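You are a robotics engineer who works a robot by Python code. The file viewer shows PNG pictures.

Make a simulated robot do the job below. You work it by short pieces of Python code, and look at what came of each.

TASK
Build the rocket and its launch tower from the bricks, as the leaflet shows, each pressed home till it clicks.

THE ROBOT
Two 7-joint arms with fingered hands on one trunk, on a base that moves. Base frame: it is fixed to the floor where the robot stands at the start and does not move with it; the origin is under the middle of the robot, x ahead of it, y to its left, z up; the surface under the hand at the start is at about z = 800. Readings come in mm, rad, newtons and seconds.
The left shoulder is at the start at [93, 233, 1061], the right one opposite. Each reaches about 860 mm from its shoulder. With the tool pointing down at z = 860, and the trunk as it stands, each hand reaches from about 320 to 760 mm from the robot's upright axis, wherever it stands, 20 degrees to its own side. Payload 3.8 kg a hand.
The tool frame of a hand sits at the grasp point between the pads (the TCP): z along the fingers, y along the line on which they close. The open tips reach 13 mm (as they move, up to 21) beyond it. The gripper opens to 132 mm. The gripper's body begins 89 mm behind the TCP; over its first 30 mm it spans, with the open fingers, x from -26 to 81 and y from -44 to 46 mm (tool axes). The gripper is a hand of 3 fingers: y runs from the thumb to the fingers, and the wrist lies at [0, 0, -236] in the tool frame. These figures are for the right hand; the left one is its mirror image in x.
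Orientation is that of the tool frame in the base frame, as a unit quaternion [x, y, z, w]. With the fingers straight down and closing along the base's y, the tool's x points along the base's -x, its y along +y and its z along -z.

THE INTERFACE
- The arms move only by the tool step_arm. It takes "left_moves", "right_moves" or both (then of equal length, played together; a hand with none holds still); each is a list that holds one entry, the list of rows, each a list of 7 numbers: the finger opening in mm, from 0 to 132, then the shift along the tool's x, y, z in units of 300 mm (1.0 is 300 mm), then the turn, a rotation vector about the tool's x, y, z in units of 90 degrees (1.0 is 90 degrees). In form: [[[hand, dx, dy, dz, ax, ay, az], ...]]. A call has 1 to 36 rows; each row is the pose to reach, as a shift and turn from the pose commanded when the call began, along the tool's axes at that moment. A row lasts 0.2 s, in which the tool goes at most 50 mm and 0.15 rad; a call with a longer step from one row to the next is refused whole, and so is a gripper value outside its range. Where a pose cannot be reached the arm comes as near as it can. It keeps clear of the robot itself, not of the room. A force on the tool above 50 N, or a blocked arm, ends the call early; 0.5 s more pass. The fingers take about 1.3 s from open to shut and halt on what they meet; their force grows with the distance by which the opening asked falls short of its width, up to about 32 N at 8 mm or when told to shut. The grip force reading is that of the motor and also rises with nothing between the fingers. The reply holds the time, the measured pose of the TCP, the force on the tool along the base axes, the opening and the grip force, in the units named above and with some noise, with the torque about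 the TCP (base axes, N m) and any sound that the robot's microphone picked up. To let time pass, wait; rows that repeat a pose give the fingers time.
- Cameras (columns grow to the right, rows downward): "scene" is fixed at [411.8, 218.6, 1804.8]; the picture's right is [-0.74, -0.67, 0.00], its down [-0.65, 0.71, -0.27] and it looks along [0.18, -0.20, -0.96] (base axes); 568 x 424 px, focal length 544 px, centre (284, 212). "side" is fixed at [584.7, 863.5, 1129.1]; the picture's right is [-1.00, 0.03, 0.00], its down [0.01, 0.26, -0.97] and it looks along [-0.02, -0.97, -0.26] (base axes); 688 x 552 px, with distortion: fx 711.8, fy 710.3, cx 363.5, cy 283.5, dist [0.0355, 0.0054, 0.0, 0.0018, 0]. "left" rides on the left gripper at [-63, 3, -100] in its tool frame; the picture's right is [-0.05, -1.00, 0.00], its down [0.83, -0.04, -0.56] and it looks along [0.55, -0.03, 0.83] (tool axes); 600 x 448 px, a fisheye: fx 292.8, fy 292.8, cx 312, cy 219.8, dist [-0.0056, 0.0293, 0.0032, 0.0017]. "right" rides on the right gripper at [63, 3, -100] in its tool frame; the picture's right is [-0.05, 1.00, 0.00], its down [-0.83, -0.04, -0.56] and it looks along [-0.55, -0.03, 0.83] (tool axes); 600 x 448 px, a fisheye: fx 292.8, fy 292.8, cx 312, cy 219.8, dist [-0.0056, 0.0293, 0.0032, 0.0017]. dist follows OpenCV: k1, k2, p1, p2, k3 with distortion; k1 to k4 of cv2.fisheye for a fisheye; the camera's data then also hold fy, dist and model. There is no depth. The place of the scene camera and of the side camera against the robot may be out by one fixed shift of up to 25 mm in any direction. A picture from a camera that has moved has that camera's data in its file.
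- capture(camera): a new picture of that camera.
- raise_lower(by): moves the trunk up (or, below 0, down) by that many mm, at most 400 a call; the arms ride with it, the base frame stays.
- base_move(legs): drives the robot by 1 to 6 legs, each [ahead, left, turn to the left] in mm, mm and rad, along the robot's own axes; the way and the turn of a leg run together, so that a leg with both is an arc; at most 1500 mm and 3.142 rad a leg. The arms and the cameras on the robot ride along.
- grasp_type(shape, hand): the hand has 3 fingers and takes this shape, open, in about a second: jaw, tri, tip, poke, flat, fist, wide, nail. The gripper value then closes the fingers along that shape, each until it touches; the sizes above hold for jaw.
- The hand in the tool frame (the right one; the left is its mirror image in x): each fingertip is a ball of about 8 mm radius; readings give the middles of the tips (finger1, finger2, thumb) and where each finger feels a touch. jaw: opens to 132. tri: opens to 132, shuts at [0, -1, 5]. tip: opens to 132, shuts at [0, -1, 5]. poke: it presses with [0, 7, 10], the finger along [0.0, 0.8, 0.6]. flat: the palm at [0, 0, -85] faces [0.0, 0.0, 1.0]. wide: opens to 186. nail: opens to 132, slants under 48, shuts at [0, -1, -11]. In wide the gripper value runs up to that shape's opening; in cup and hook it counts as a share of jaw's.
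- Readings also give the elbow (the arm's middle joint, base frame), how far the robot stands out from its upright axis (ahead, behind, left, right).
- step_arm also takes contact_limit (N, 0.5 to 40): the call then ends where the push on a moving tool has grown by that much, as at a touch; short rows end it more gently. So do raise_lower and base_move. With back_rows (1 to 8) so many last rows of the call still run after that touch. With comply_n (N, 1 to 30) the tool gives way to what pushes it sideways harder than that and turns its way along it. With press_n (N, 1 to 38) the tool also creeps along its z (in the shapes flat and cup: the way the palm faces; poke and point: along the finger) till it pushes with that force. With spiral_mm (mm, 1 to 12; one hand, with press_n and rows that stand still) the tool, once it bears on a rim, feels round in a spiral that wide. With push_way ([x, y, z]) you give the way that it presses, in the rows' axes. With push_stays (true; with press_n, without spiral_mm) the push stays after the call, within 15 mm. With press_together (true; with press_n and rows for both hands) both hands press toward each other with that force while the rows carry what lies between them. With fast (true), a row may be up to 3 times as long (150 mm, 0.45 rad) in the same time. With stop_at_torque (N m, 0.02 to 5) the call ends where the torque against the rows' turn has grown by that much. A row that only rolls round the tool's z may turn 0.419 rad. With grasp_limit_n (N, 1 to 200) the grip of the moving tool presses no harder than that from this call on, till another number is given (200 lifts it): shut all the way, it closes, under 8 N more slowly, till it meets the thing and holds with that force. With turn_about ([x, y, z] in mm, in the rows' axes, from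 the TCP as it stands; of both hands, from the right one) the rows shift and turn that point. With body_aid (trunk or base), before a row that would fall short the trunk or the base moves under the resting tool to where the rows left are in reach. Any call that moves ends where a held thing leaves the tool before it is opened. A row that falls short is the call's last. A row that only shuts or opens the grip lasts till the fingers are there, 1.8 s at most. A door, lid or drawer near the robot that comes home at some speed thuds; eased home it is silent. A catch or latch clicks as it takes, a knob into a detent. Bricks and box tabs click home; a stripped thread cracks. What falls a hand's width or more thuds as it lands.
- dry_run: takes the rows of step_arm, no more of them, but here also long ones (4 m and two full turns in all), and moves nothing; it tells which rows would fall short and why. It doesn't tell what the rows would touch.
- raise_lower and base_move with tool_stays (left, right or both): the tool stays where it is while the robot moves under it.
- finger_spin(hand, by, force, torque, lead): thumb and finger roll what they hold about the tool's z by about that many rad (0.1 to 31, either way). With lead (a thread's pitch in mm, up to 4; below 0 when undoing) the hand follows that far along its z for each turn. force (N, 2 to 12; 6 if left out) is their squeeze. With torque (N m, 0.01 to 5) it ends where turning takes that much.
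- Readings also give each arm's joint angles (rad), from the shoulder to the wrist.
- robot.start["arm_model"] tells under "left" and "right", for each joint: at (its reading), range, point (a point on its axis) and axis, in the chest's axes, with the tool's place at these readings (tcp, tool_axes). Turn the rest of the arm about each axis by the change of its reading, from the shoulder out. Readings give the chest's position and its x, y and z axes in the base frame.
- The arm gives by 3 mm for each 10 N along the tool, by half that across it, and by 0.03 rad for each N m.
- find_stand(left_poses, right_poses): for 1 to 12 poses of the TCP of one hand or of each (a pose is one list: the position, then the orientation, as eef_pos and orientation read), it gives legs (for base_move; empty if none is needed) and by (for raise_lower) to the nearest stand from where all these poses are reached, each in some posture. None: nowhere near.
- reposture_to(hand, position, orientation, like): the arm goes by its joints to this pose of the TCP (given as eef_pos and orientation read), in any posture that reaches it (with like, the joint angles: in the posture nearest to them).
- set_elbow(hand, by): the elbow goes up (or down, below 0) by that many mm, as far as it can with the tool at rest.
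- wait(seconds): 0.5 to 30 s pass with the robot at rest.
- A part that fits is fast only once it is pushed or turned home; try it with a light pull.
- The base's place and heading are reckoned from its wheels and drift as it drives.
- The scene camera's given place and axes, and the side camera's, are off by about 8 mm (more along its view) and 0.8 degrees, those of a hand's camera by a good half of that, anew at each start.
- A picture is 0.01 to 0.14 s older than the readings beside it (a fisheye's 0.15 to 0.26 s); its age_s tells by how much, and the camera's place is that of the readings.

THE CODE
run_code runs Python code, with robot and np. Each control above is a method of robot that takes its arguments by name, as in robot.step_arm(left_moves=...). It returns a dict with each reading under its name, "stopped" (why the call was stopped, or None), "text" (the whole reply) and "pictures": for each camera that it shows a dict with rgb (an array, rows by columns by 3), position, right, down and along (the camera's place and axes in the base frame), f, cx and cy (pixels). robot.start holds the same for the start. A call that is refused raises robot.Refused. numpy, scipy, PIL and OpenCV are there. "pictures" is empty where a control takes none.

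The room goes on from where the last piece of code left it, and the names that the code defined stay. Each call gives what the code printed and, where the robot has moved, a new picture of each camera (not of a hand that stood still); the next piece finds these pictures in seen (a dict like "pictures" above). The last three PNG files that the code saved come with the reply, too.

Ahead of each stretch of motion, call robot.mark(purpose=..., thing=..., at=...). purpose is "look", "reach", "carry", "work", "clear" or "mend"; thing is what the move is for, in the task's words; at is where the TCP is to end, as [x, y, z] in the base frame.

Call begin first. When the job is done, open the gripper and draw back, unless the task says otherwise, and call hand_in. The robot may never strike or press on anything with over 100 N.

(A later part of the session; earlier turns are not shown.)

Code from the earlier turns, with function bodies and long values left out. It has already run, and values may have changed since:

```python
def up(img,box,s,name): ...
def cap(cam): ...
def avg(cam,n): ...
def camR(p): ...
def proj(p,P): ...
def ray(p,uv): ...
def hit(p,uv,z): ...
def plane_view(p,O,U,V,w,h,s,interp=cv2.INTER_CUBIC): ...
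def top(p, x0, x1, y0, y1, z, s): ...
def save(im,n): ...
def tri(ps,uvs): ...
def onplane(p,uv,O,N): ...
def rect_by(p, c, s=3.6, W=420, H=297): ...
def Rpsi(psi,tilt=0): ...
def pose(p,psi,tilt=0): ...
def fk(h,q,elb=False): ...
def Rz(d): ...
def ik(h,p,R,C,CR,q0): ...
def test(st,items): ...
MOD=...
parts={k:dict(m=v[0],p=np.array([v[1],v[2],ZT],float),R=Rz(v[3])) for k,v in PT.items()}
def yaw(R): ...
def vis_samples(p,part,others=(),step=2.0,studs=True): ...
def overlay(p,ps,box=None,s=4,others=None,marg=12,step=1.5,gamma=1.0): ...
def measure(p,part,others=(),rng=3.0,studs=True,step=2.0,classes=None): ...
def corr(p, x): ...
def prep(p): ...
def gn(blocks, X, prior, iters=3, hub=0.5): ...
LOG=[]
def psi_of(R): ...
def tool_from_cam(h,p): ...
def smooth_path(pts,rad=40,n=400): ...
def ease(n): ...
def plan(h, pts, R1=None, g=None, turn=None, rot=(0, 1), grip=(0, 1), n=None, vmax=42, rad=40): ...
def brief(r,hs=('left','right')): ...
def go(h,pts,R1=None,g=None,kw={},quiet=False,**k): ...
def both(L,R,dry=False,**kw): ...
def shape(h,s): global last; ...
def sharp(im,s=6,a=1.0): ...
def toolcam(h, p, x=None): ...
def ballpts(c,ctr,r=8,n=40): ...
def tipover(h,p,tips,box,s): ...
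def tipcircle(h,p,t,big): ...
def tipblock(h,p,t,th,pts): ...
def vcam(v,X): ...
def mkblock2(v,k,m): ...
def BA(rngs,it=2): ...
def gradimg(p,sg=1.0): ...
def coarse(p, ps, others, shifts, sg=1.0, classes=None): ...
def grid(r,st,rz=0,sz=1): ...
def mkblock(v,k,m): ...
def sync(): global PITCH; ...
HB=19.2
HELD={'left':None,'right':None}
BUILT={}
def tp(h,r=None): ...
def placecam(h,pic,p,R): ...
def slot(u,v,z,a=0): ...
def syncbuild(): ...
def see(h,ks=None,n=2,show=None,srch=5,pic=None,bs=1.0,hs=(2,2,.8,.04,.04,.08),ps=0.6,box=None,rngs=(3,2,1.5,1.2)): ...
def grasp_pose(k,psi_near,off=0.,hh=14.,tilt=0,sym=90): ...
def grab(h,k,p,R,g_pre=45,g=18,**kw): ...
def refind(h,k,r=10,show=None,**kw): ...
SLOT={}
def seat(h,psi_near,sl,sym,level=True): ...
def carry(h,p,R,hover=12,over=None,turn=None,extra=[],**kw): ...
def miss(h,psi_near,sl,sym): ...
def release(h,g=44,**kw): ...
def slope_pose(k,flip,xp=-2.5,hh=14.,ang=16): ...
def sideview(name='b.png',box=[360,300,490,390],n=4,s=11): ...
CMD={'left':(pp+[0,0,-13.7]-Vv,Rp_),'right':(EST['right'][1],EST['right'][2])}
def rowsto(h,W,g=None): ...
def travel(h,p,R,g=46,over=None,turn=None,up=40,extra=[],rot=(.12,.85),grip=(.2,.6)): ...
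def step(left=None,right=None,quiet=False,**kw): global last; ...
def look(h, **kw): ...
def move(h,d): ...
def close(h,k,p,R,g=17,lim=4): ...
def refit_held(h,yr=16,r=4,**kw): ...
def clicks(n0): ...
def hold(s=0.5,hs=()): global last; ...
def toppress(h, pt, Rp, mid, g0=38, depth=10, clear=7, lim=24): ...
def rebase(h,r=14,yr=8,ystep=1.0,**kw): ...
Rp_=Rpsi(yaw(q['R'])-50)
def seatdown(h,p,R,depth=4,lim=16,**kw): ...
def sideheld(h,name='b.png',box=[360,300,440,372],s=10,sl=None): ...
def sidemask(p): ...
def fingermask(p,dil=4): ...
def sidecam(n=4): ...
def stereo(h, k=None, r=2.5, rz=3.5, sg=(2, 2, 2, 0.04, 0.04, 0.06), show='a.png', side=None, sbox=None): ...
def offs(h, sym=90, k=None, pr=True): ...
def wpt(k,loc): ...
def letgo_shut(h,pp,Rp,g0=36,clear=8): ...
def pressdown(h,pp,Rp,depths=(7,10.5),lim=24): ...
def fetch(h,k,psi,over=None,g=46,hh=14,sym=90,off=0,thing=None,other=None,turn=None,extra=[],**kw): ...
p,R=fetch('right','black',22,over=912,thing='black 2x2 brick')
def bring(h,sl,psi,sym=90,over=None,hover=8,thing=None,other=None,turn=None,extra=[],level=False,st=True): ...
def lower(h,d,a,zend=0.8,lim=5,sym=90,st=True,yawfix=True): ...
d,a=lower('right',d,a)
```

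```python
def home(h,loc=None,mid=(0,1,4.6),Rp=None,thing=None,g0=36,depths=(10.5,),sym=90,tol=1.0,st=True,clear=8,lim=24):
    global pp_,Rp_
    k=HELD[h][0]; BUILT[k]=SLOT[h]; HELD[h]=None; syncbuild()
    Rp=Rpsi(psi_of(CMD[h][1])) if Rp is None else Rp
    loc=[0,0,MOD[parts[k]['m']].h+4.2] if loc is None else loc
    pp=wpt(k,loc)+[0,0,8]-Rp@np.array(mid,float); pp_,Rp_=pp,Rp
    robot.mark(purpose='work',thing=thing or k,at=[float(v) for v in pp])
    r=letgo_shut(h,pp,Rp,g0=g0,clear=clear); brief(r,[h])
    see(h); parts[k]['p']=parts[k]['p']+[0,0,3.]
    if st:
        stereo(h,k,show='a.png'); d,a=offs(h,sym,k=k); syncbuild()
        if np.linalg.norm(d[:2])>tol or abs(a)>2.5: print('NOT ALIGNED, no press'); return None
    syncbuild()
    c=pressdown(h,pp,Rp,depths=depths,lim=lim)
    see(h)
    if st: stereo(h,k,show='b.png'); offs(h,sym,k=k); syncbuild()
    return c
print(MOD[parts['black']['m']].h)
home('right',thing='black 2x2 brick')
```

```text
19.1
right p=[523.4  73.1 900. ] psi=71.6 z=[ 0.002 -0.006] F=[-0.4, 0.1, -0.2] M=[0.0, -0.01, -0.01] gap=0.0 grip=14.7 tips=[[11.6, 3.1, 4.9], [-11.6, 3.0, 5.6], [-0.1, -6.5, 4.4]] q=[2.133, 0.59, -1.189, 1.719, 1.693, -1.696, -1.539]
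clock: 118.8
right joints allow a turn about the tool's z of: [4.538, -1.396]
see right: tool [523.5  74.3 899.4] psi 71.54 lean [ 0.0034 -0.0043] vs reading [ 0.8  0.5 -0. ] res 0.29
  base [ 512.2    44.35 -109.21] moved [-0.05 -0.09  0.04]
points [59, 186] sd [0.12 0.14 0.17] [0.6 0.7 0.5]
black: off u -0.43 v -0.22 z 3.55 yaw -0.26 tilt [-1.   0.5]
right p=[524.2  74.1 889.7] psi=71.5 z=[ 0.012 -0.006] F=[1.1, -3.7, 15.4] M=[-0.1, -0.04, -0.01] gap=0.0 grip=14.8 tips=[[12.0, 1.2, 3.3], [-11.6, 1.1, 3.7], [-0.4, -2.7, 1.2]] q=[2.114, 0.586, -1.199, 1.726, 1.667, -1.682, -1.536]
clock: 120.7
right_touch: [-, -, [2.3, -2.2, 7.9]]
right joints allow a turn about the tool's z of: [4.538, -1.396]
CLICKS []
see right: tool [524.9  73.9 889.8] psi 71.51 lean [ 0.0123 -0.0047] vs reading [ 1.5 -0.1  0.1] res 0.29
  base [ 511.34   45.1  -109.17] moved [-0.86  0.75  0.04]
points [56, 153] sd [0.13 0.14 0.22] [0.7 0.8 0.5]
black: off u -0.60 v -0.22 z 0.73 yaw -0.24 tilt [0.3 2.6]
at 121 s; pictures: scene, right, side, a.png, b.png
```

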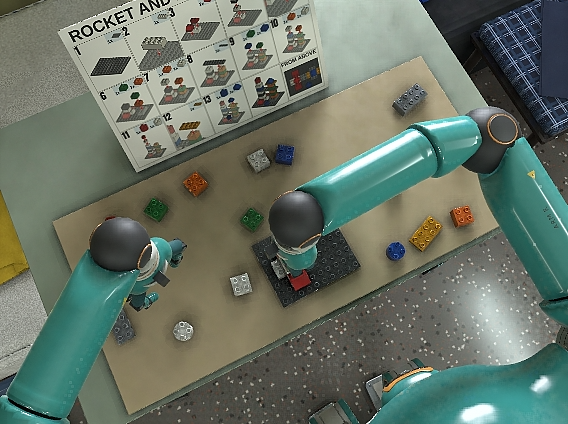

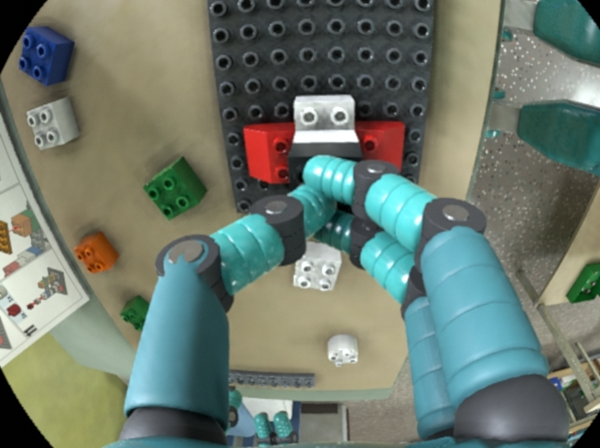

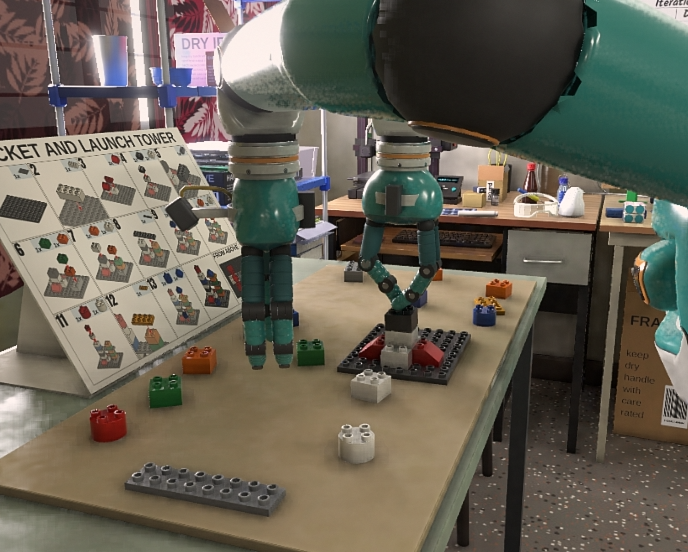

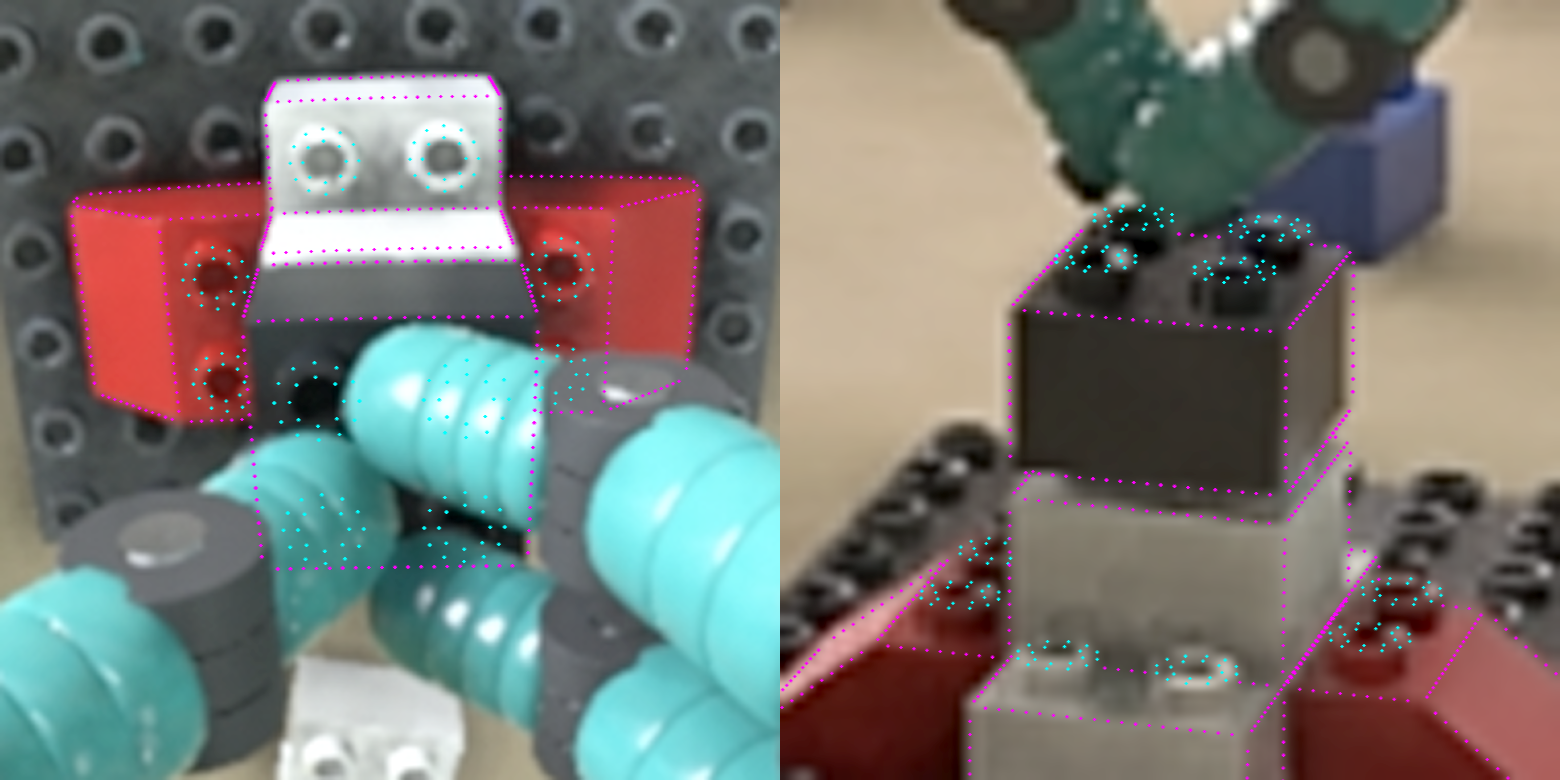

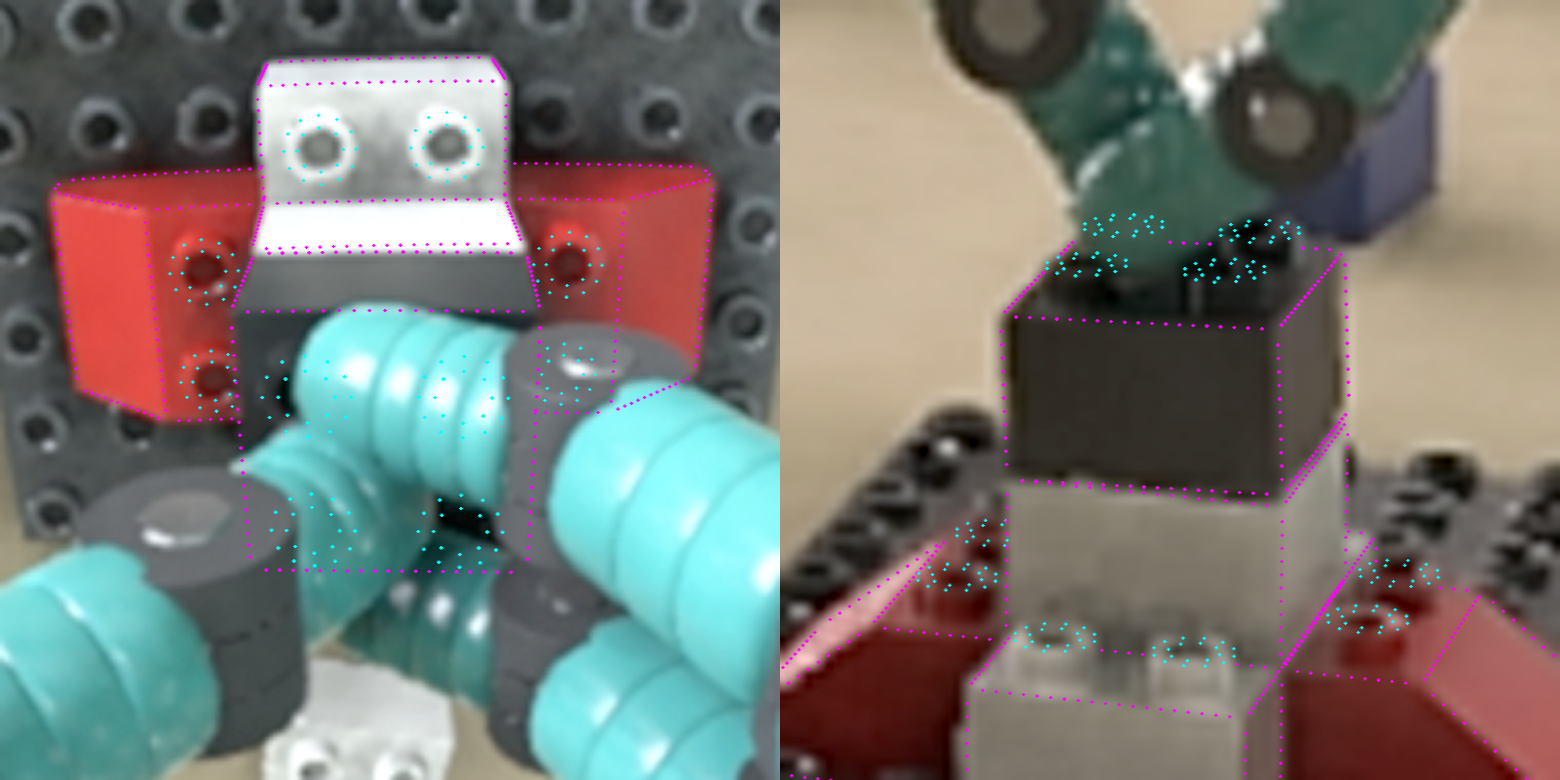

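```python
Uu=parts['base']['R']@[1,0,0]; Vv=parts['base']['R']@[0,1,0]
n0=len(LOG); pc,Rc=CMD['right']
step(right=rowsto('right',[(pc-1.0*Vv+[0,0,-1],Rc),(pc-2.0*Vv+[0,0,-2],Rc),(pc-2.5*Vv+[0,0,-3],Rc)]),contact_limit=12)
print(clicks(n0)); see('right'); stereo('right','black'); offs('right',k='black'); syncbuild()
```

```text
right p=[524.5  73.8 888.1] psi=71.3 z=[ 0.013 -0.005] F=[4.5, -2.8, 19.1] M=[-0.14, -0.14, 0.04] gap=0.0 grip=14.9 tips=[[12.0, 1.2, 3.3], [-11.6, 1.1, 3.7], [-0.4, -2.7, 1.2]] q=[2.112, 0.586, -1.197, 1.733, 1.663, -1.681, -1.529]
clock: 121.8
right_touch: [-, -, [2.6, -1.9, 7.3]]
right joints allow a turn about the tool's z of: [4.538, -1.396]
heard: click
[' click']
see right: tool [524.1  74.4 888.7] psi 71.37 lean [ 0.0148 -0.0047] vs reading [0.1 0.2 0.3] res 0.28
  base [ 511.47   45.32 -109.23] moved [ 0.13  0.22 -0.05]
points [54, 157] sd [0.12 0.14 0.2 ] [0.7 0.7 0.5]
black: off u -0.57 v -0.09 z 0.13 yaw -0.27 tilt [ 0.3 -0.1]
at 122 s; pictures: scene, side, a.png
```

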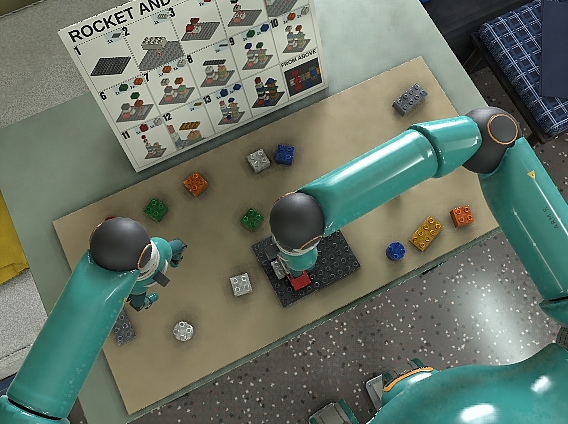

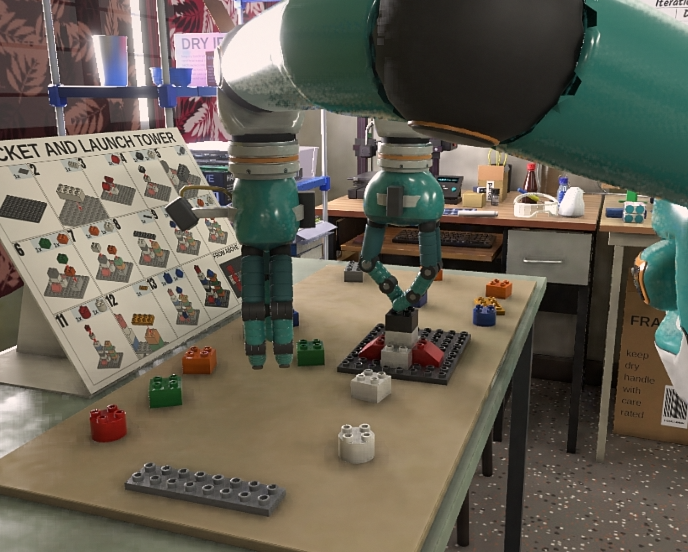

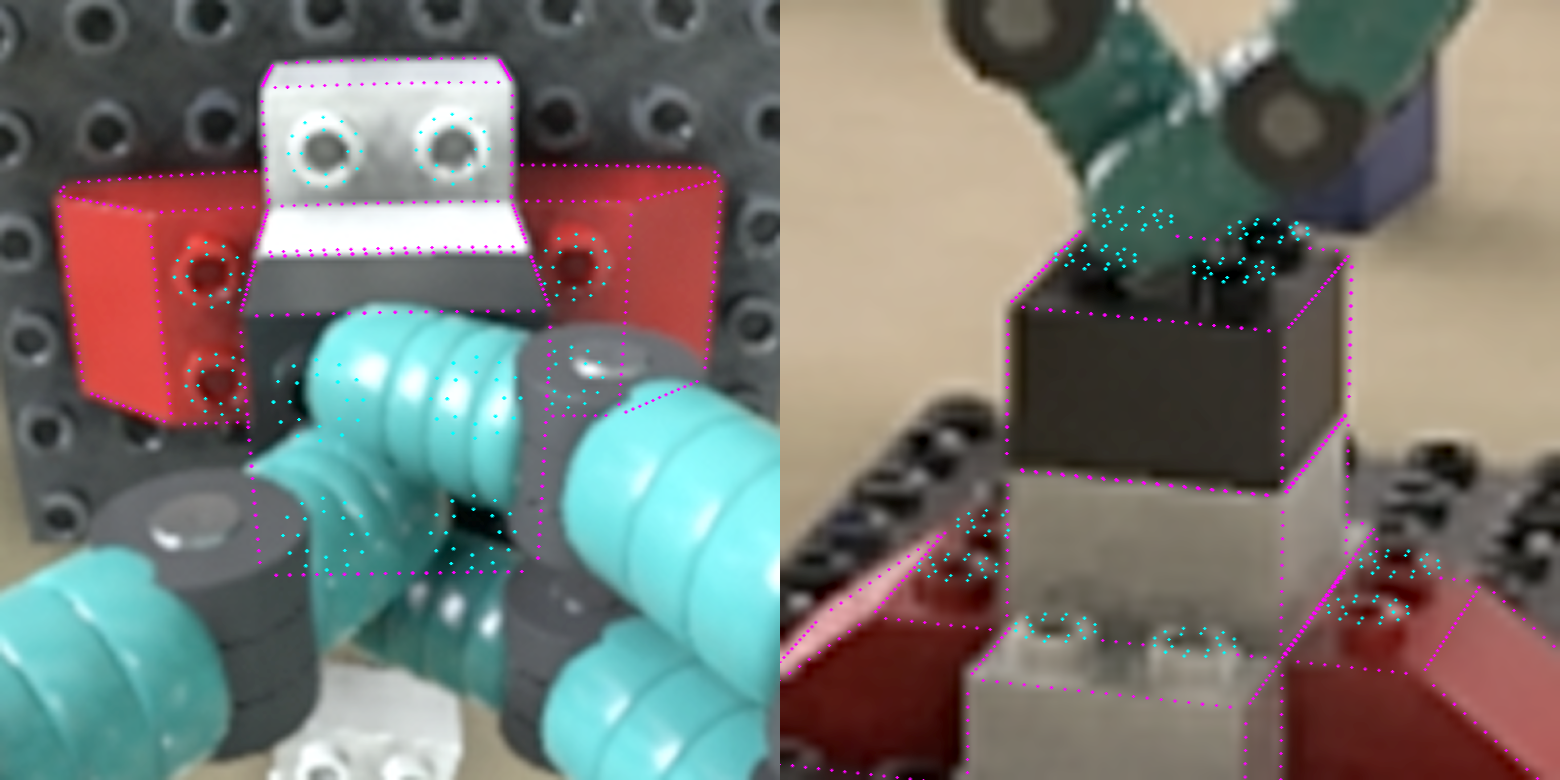

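```python
def home(h,loc=None,mid=(0,-.5,4.6),Rp=None,thing=None,g0=36,depths=(12,14.5),sym=90,tol=1.0,st=True,clear=8,lim=26):
    global pp_,Rp_
    k=HELD[h][0]; BUILT[k]=SLOT[h]; HELD[h]=None; syncbuild()
    Rp=Rpsi(psi_of(CMD[h][1])) if Rp is None else Rp
    loc=[0,0,MOD[parts[k]['m']].h+4.2] if loc is None else loc
    pp=wpt(k,loc)+[0,0,8]-Rp@np.array(mid,float)
    robot.mark(purpose='work',thing=thing or k,at=[float(v) for v in pp])
    r=letgo_shut(h,pp,Rp,g0=g0,clear=clear); brief(r,[h])
    look(h); Rp=CMD[h][1]; pp=wpt(k,loc)+[0,0,8]-Rp@np.array(mid,float); pp_,Rp_=pp,Rp
    parts[k]['p']=parts[k]['p']+[0,0,3.]
    if st:
        stereo(h,k,show='a.png'); d,a=offs(h,sym,k=k); syncbuild()
        if np.linalg.norm(d[:2])>tol or abs(a)>2.5: print('NOT ALIGNED, no press'); return None
    syncbuild()
    c=pressdown(h,pp,Rp,depths=depths,lim=lim)
    see(h)
    if st: stereo(h,k,show='b.png'); offs(h,sym,k=k); syncbuild()
    return c
p,R=grasp_pose('gray24',-6,hh=14.5)
print(robot.dry_run(right_moves=[plan('right',**travel('right',p,R,g=78,over=925))])['text'])
```

```text
every row is in reach
right fingertips at the last pose, as now bent (base frame): [[560.0, -326.0, 827.0], [584.0, -329.0, 827.0], [572.0, -332.0, 830.0]]
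at 122 s; pictures: scene, side
```

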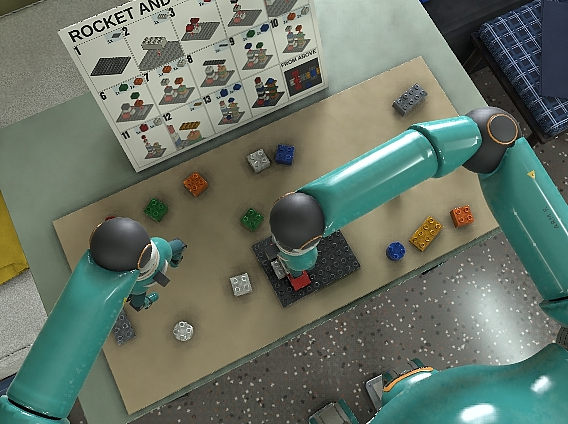

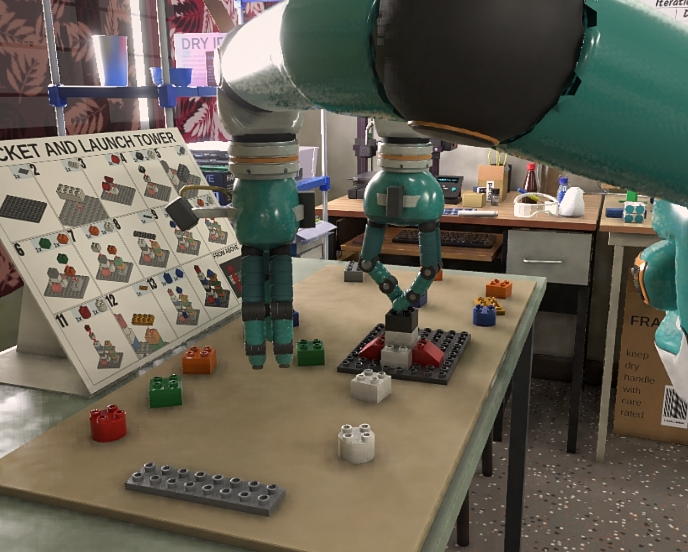

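```python
p,R=fetch('right','gray24',-6,over=925,g=78,hh=14.5,thing='grey 2x4 brick',bs=.3)
```

```text
right p=[ 572.5 -328.5  830.8] psi=-5.8 z=[0.004 0.002] F=[1.2, -0.5, 0.4] M=[0.05, 0.03, 0.0] gap=77.2 grip=0.0 tips=[[12.6, 46.7, 4.8], [-12.3, 47.1, 4.7], [-0.1, -48.3, 3.3]] q=[1.829, 1.21, -1.218, 1.333, 1.621, -1.562, -1.255]
clock: 125.2
right joints allow a turn about the tool's z of: [4.189, -1.745]
see right: tool [ 573.1 -329.4  831.5] psi -5.83 lean [0.003  0.0006] vs reading [ 0.1 -1.5  0.5] res 0.28
  vs commanded [ 2.8 -0.1  1.5] [ 0.04 -0.17  0.02]
grasp correction [-2.8  0.6 -1.5] -0.2
at 126 s; pictures: scene, right, side, a.png
```

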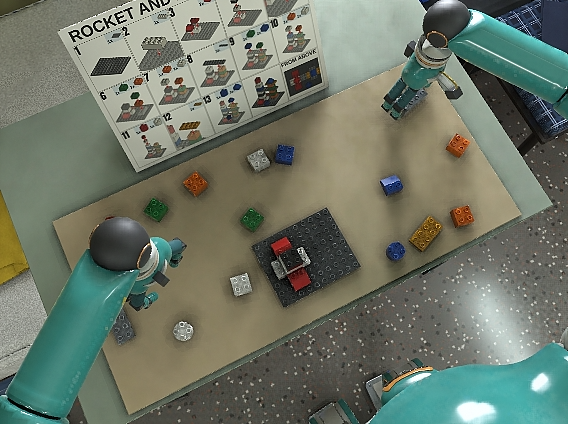

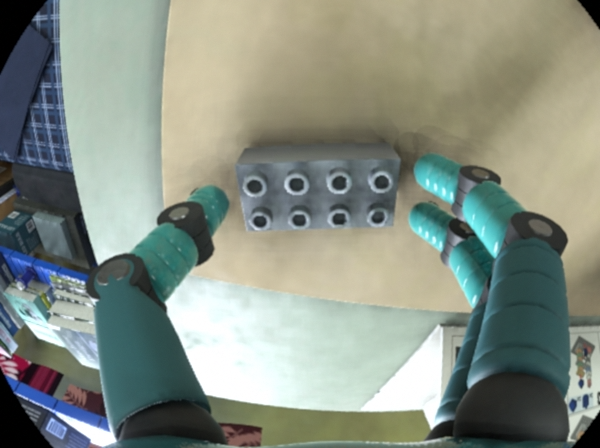

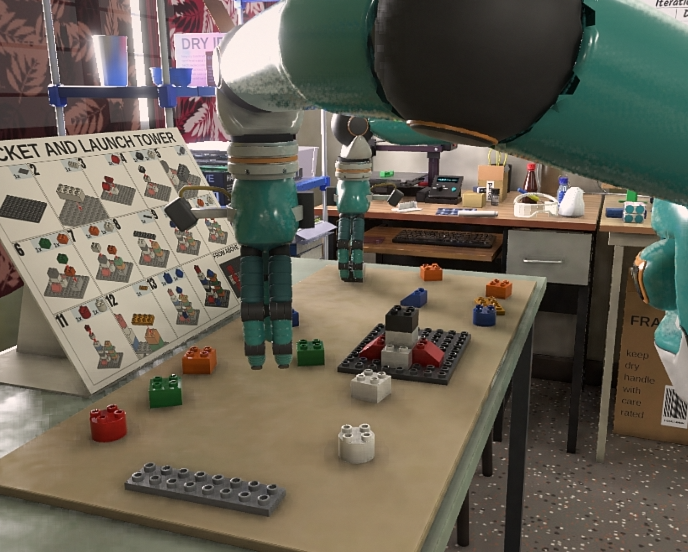

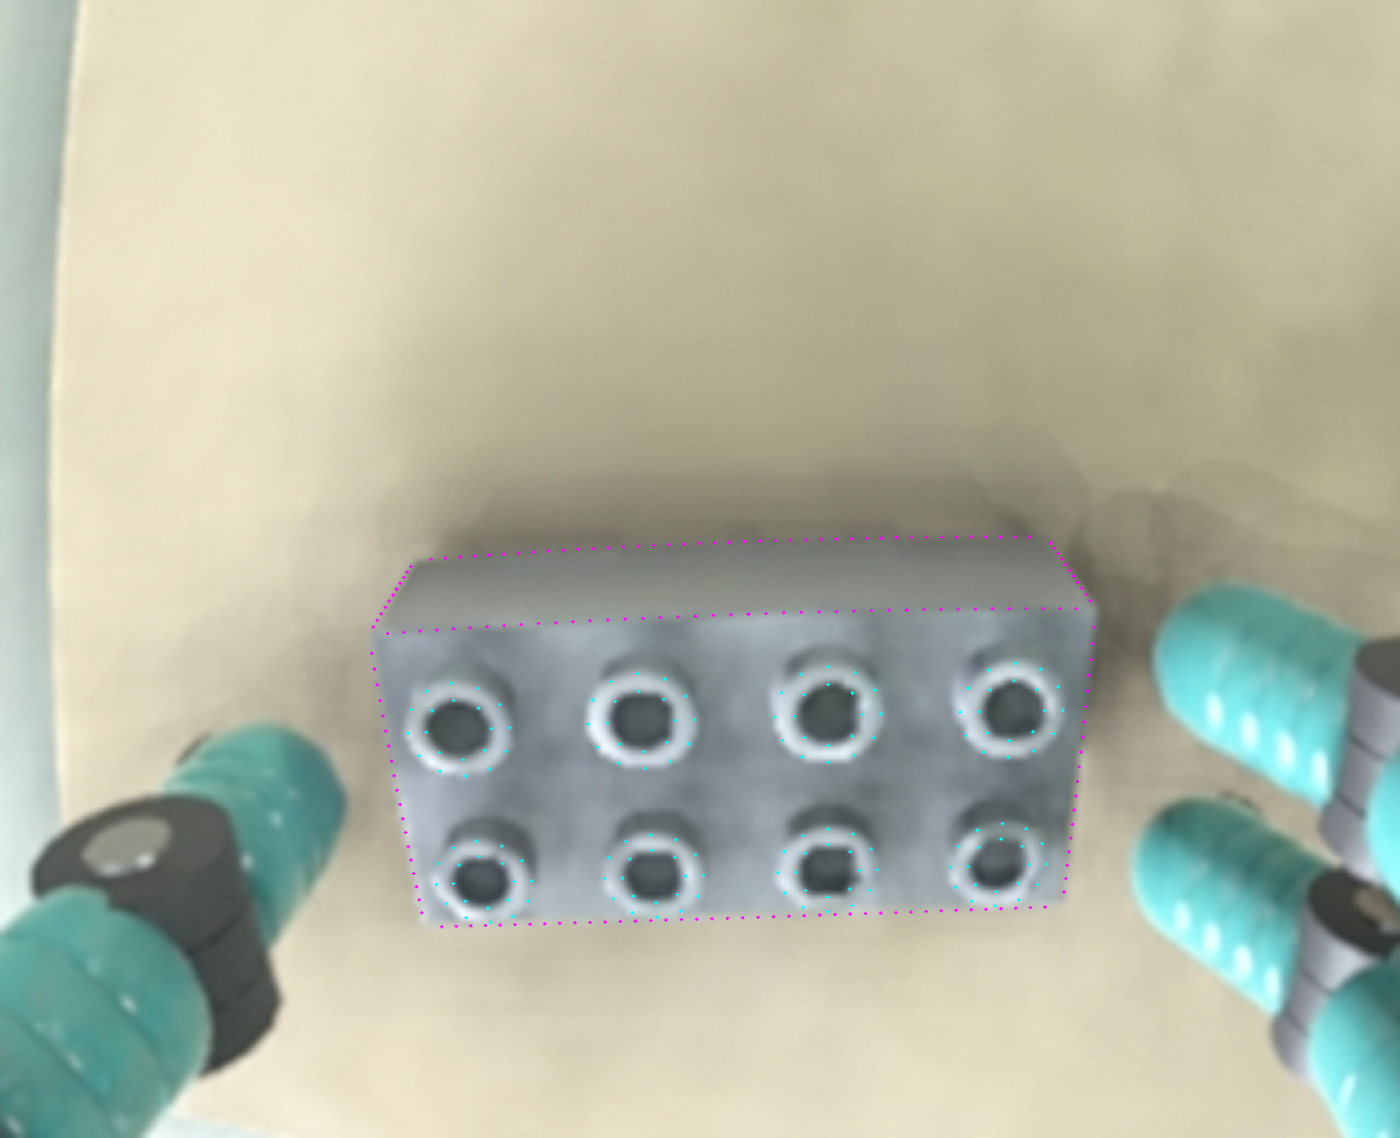

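```python
close('right','gray24',p,R,g=48,lim=6)
see('right',show='a.png',box=[190,110,450,290],bs=.3)
print(parts['gray24']['p'])
```

```text
right p=[ 569.5 -329.1  829.2] psi=-5.8 z=[-0.006 -0.006] F=[0.5, -0.3, -0.6] M=[0.02, -0.02, 0.02] gap=59.3 grip=6.0 tips=[[12.6, 38.8, 5.5], [-12.0, 38.6, 4.5], [-0.3, -38.5, 3.3]] q=[1.826, 1.216, -1.22, 1.351, 1.618, -1.566, -1.246]
clock: 126.9
right_touch: [[12.0, 32.1, 5.9], [-12.7, 32.3, 4.6], [-0.5, -32.8, 4.2]]
right joints allow a turn about the tool's z of: [4.189, -1.745]
see right: tool [ 569.7 -329.   829.6] psi -5.82 lean [-0.0057 -0.0058] vs reading [0. 0. 0.] res 0.35
  held gray24 at [-0.97  0.78 19.64] change [-1.07  0.99  0.13] [-0.75  0.39 -0.14] sd [0.22 0.11 0.34] [0.62 0.53 0.4 ] up-in-world [ 0.011 -0.008]
[ 570.59637469 -328.40314912  809.99020206]
at 127 s; pictures: scene, right, side, a.png
```

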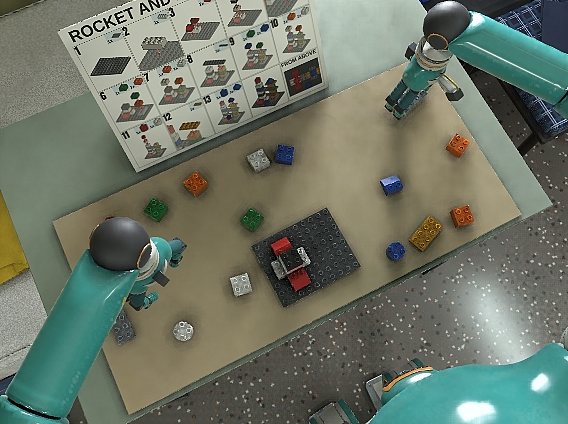

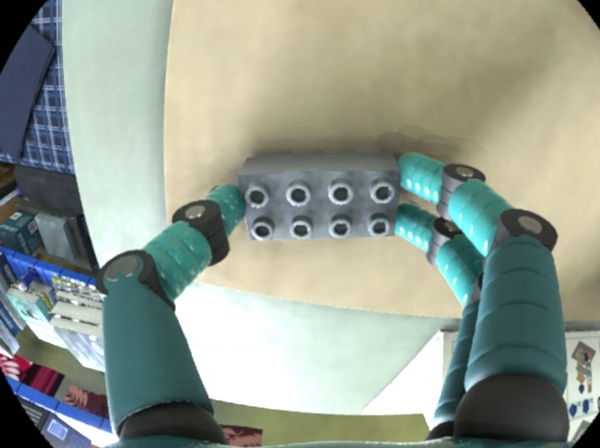

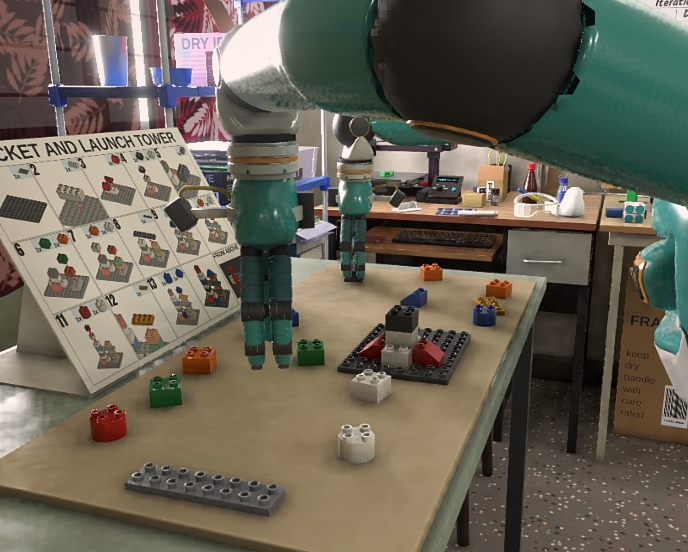

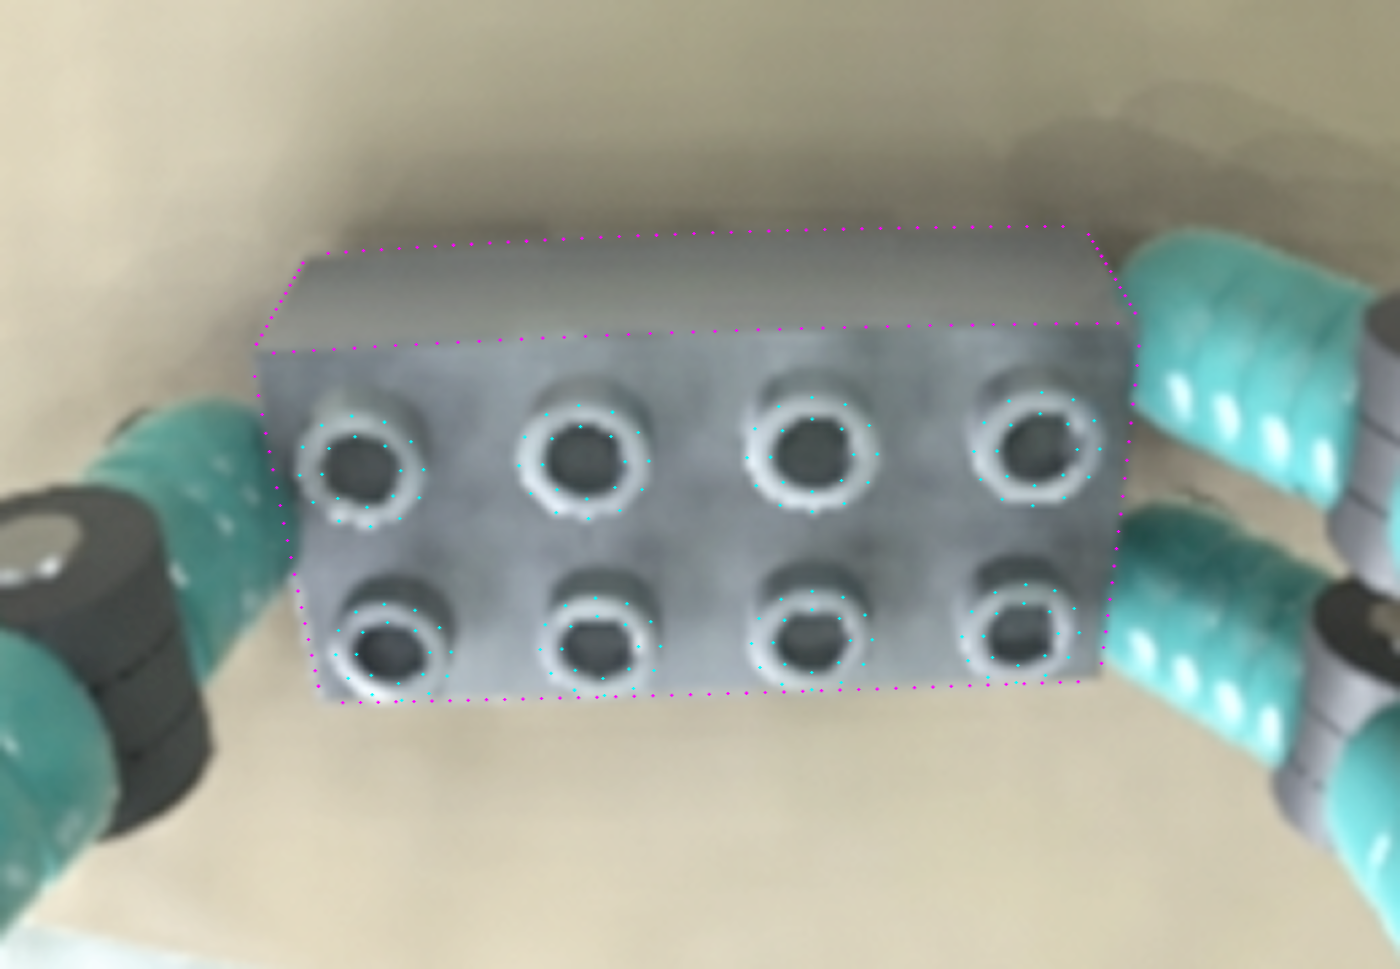

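```python
d,a=bring('right',slot(8,4,0,90),70,sym=180,over=872,thing='grey 2x4 brick',level=True)
```

```text
right p=[492.6  -1.  843.9] psi=70.6 z=[-0.003 -0.002] F=[-0.2, -0.5, 0.4] M=[0.0, 0.03, 0.01] gap=59.4 grip=6.4 tips=[[12.6, 38.8, 5.5], [-12.0, 38.6, 4.5], [-0.3, -38.5, 3.3]] q=[1.972, 0.815, -1.22, 1.96, 1.618, -1.623, -1.55]
clock: 130.3
right_touch: [[11.7, 32.0, 4.4], [-11.7, 32.4, 4.5], [0.5, -32.4, 4.1]]
right joints allow a turn about the tool's z of: [4.538, -1.396]
see right: tool [ 4.928e+02 -6.000e-01  8.433e+02] psi 70.58 lean [-0.0043 -0.0006] vs reading [ 0.5  0.5 -0. ] res 0.34
  base [ 510.56   45.34 -109.25] moved [-0.91  0.02 -0.03]
  held gray24 at [-0.69  0.47 19.6 ] change [-0.03 -0.18 -0.06] [0.5  1.26 0.38] sd [0.17 0.1  0.29] [0.59 0.41 0.36] up-in-world [0.018 0.026]
  vs commanded [-3.4  0.4 -1.2] [-0.03  0.25 -0.05]
  stereo: in hand [-0.55  0.58 19.27] points [277, 149] sd [0.1  0.1  0.16] [0.3 0.4 0.3]
gray24: off u 0.94 v -2.30 z 7.16 yaw -0.25 tilt [-1.6  0.8]
at 131 s; pictures: scene, right, side, a.png
```

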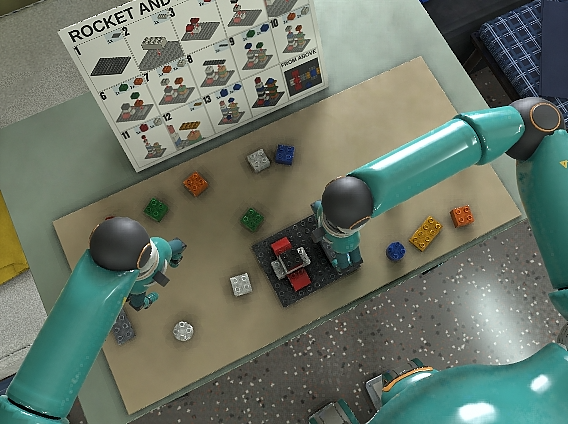

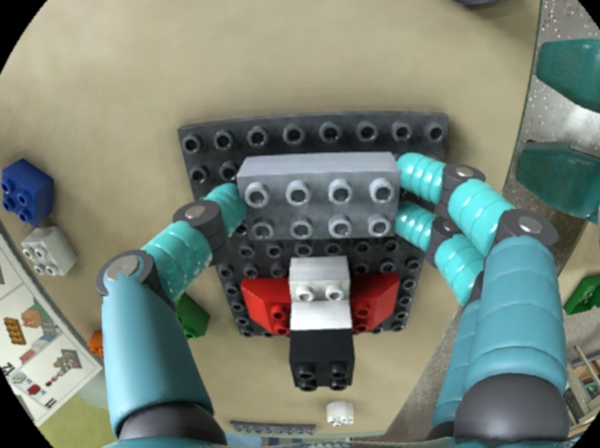

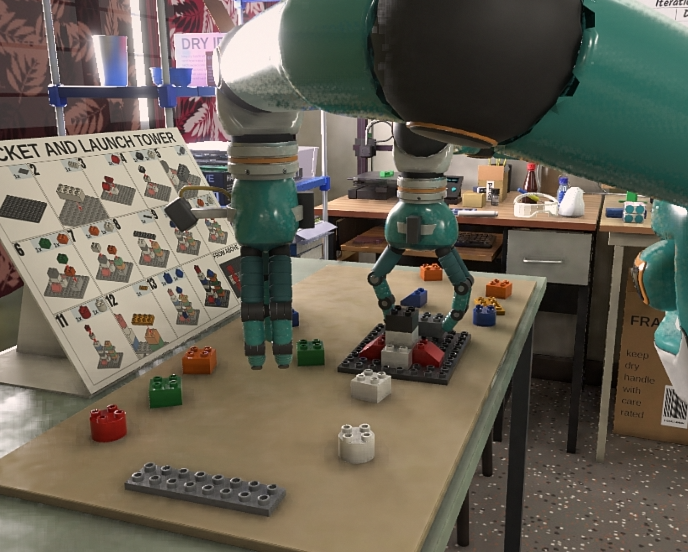

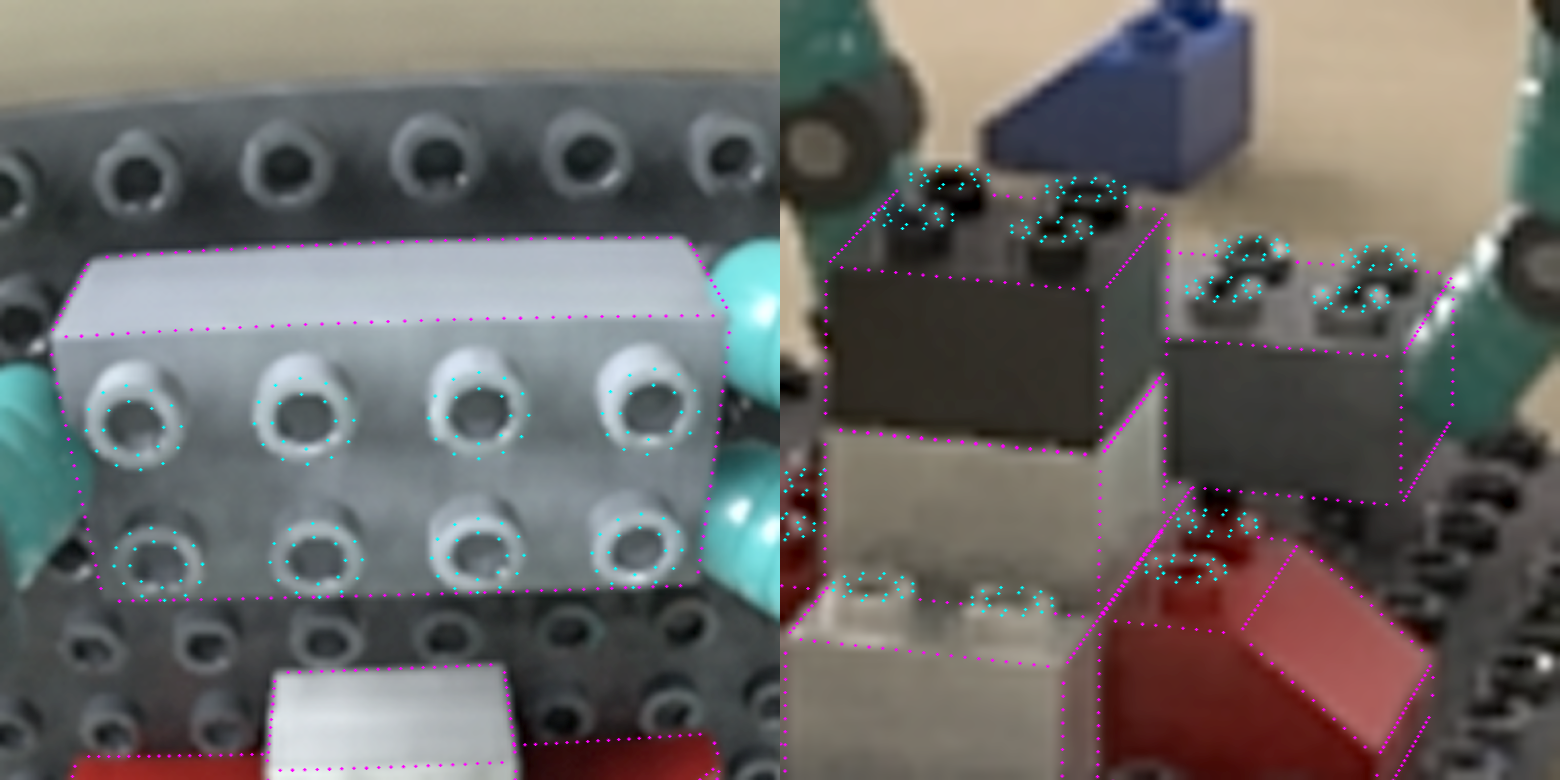

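```python
def align(h,d,a,z=5.8,sym=90,st=True):
    p0,R0=CMD[h]; R=Rz(-a)@R0 if abs(a)>.4 else R0
    ph=HELD[h][1]; ps=p0+R0@ph-d-R@ph
    step(**{h:rowsto(h,[(ps+[0,0,z],R)]*3)},quiet=True)
    hold(.5,hs=[h]); look(h)
    if st: stereo(h)
    return offs(h,sym)
d,a=align('right',d,a,sym=180)
if np.linalg.norm(d[:2])<1.3: d,a=lower('right',d,a,sym=180,zend=.5)
```

```text
right p=[ 4.964e+02 -8.000e-01  8.424e+02] psi=70.6 z=[-0.003 -0.002] F=[0.3, 0.4, -0.5] M=[0.0, -0.01, -0.01] gap=59.4 grip=5.9 tips=[[12.6, 38.8, 5.5], [-12.0, 38.6, 4.5], [-0.3, -38.5, 3.3]] q=[1.97, 0.812, -1.22, 1.95, 1.614, -1.621, -1.559]
clock: 132.1
left_mean force: [-0.08, 0.0, 0.03]
right_mean force: [0.3, 0.29, 0.21]
right_touch: [[12.0, 31.4, 4.7], [-12.3, 31.8, 4.5], [-0.8, -31.4, 4.0]]
see right: tool [ 4.955e+02 -8.000e-01  8.423e+02] psi 70.58 lean [-0.0041 -0.0013] vs reading [0.1 0.2 0.4] res 0.32
  base [ 510.46   45.28 -109.23] moved [-0.1  -0.06  0.02]
  held gray24 at [-0.63  0.47 19.49] change [-0.12 -0.02  0.21] [0.35 0.15 0.16] sd [0.17 0.1  0.29] [0.59 0.41 0.36] up-in-world [0.018 0.028]
  vs commanded [ 0.3 -0.4  0.3] [-0.04 -0.01  0.01]
  stereo: in hand [-0.54  0.53 19.34] points [272, 146] sd [0.1  0.1  0.17] [0.3 0.4 0.3]
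gray24: off u 0.18 v 0.49 z 6.08 yaw -0.33 tilt [-1.9  0.6]
right p=[495.4  -1.1 839.1] psi=70.7 z=[-0.002 -0.001] F=[-0.3, -0.1, 4.6] M=[-0.01, -0.04, 0.04] gap=59.3 grip=6.0 tips=[[12.6, 38.8, 5.5], [-12.0, 38.6, 4.5], [-0.3, -38.5, 3.3]] q=[1.963, 0.81, -1.223, 1.951, 1.606, -1.618, -1.559]
clock: 133.7
right_touch: [[11.0, 32.1, 5.3], [-11.3, 31.8, 4.8], [0.7, -31.9, 4.1]]
right joints allow a turn about the tool's z of: [4.538, -1.396]
right p=[495.4  -1.1 839.1] psi=70.7 z=[-0.002 -0.001] F=[-0.9, -0.5, 3.3] M=[0.03, 0.01, 0.03] gap=59.3 grip=5.9 tips=[[12.6, 38.8, 5.5], [-12.0, 38.6, 4.5], [-0.3, -38.5, 3.3]] q=[1.963, 0.81, -1.223, 1.951, 1.606, -1.618, -1.559]
clock: 134.2
left_mean force: [0.1, -0.01, 0.11]
right_mean force: [-0.44, -0.4, 3.88]
right_touch: [[12.2, 31.3, 4.6], [-11.9, 31.9, 4.8], [0.1, -32.7, 3.3]]
see right: tool [ 4.952e+02 -7.000e-01  8.391e+02] psi 70.70 lean [-0.0026 -0.0006] vs reading [0.  0.6 0.4] res 0.33
  base [ 510.57   45.26 -109.23] moved [ 0.12 -0.02  0.  ]
  held gray24 at [-0.69  0.43 19.06] change [-0.07  0.08 -0.29] [ 0.71 -0.32 -0.01] sd [0.18 0.11 0.3 ] [0.63 0.41 0.38] up-in-world [0.006 0.026]
  stereo: in hand [-0.55  0.57 18.74] points [274, 140] sd [0.1  0.1  0.17] [0.4 0.4 0.3]
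gray24: off u 0.17 v -0.04 z 3.42 yaw -0.03 tilt [-1.3  0.1]
at 134 s; pictures: scene, right, side, a.png
```

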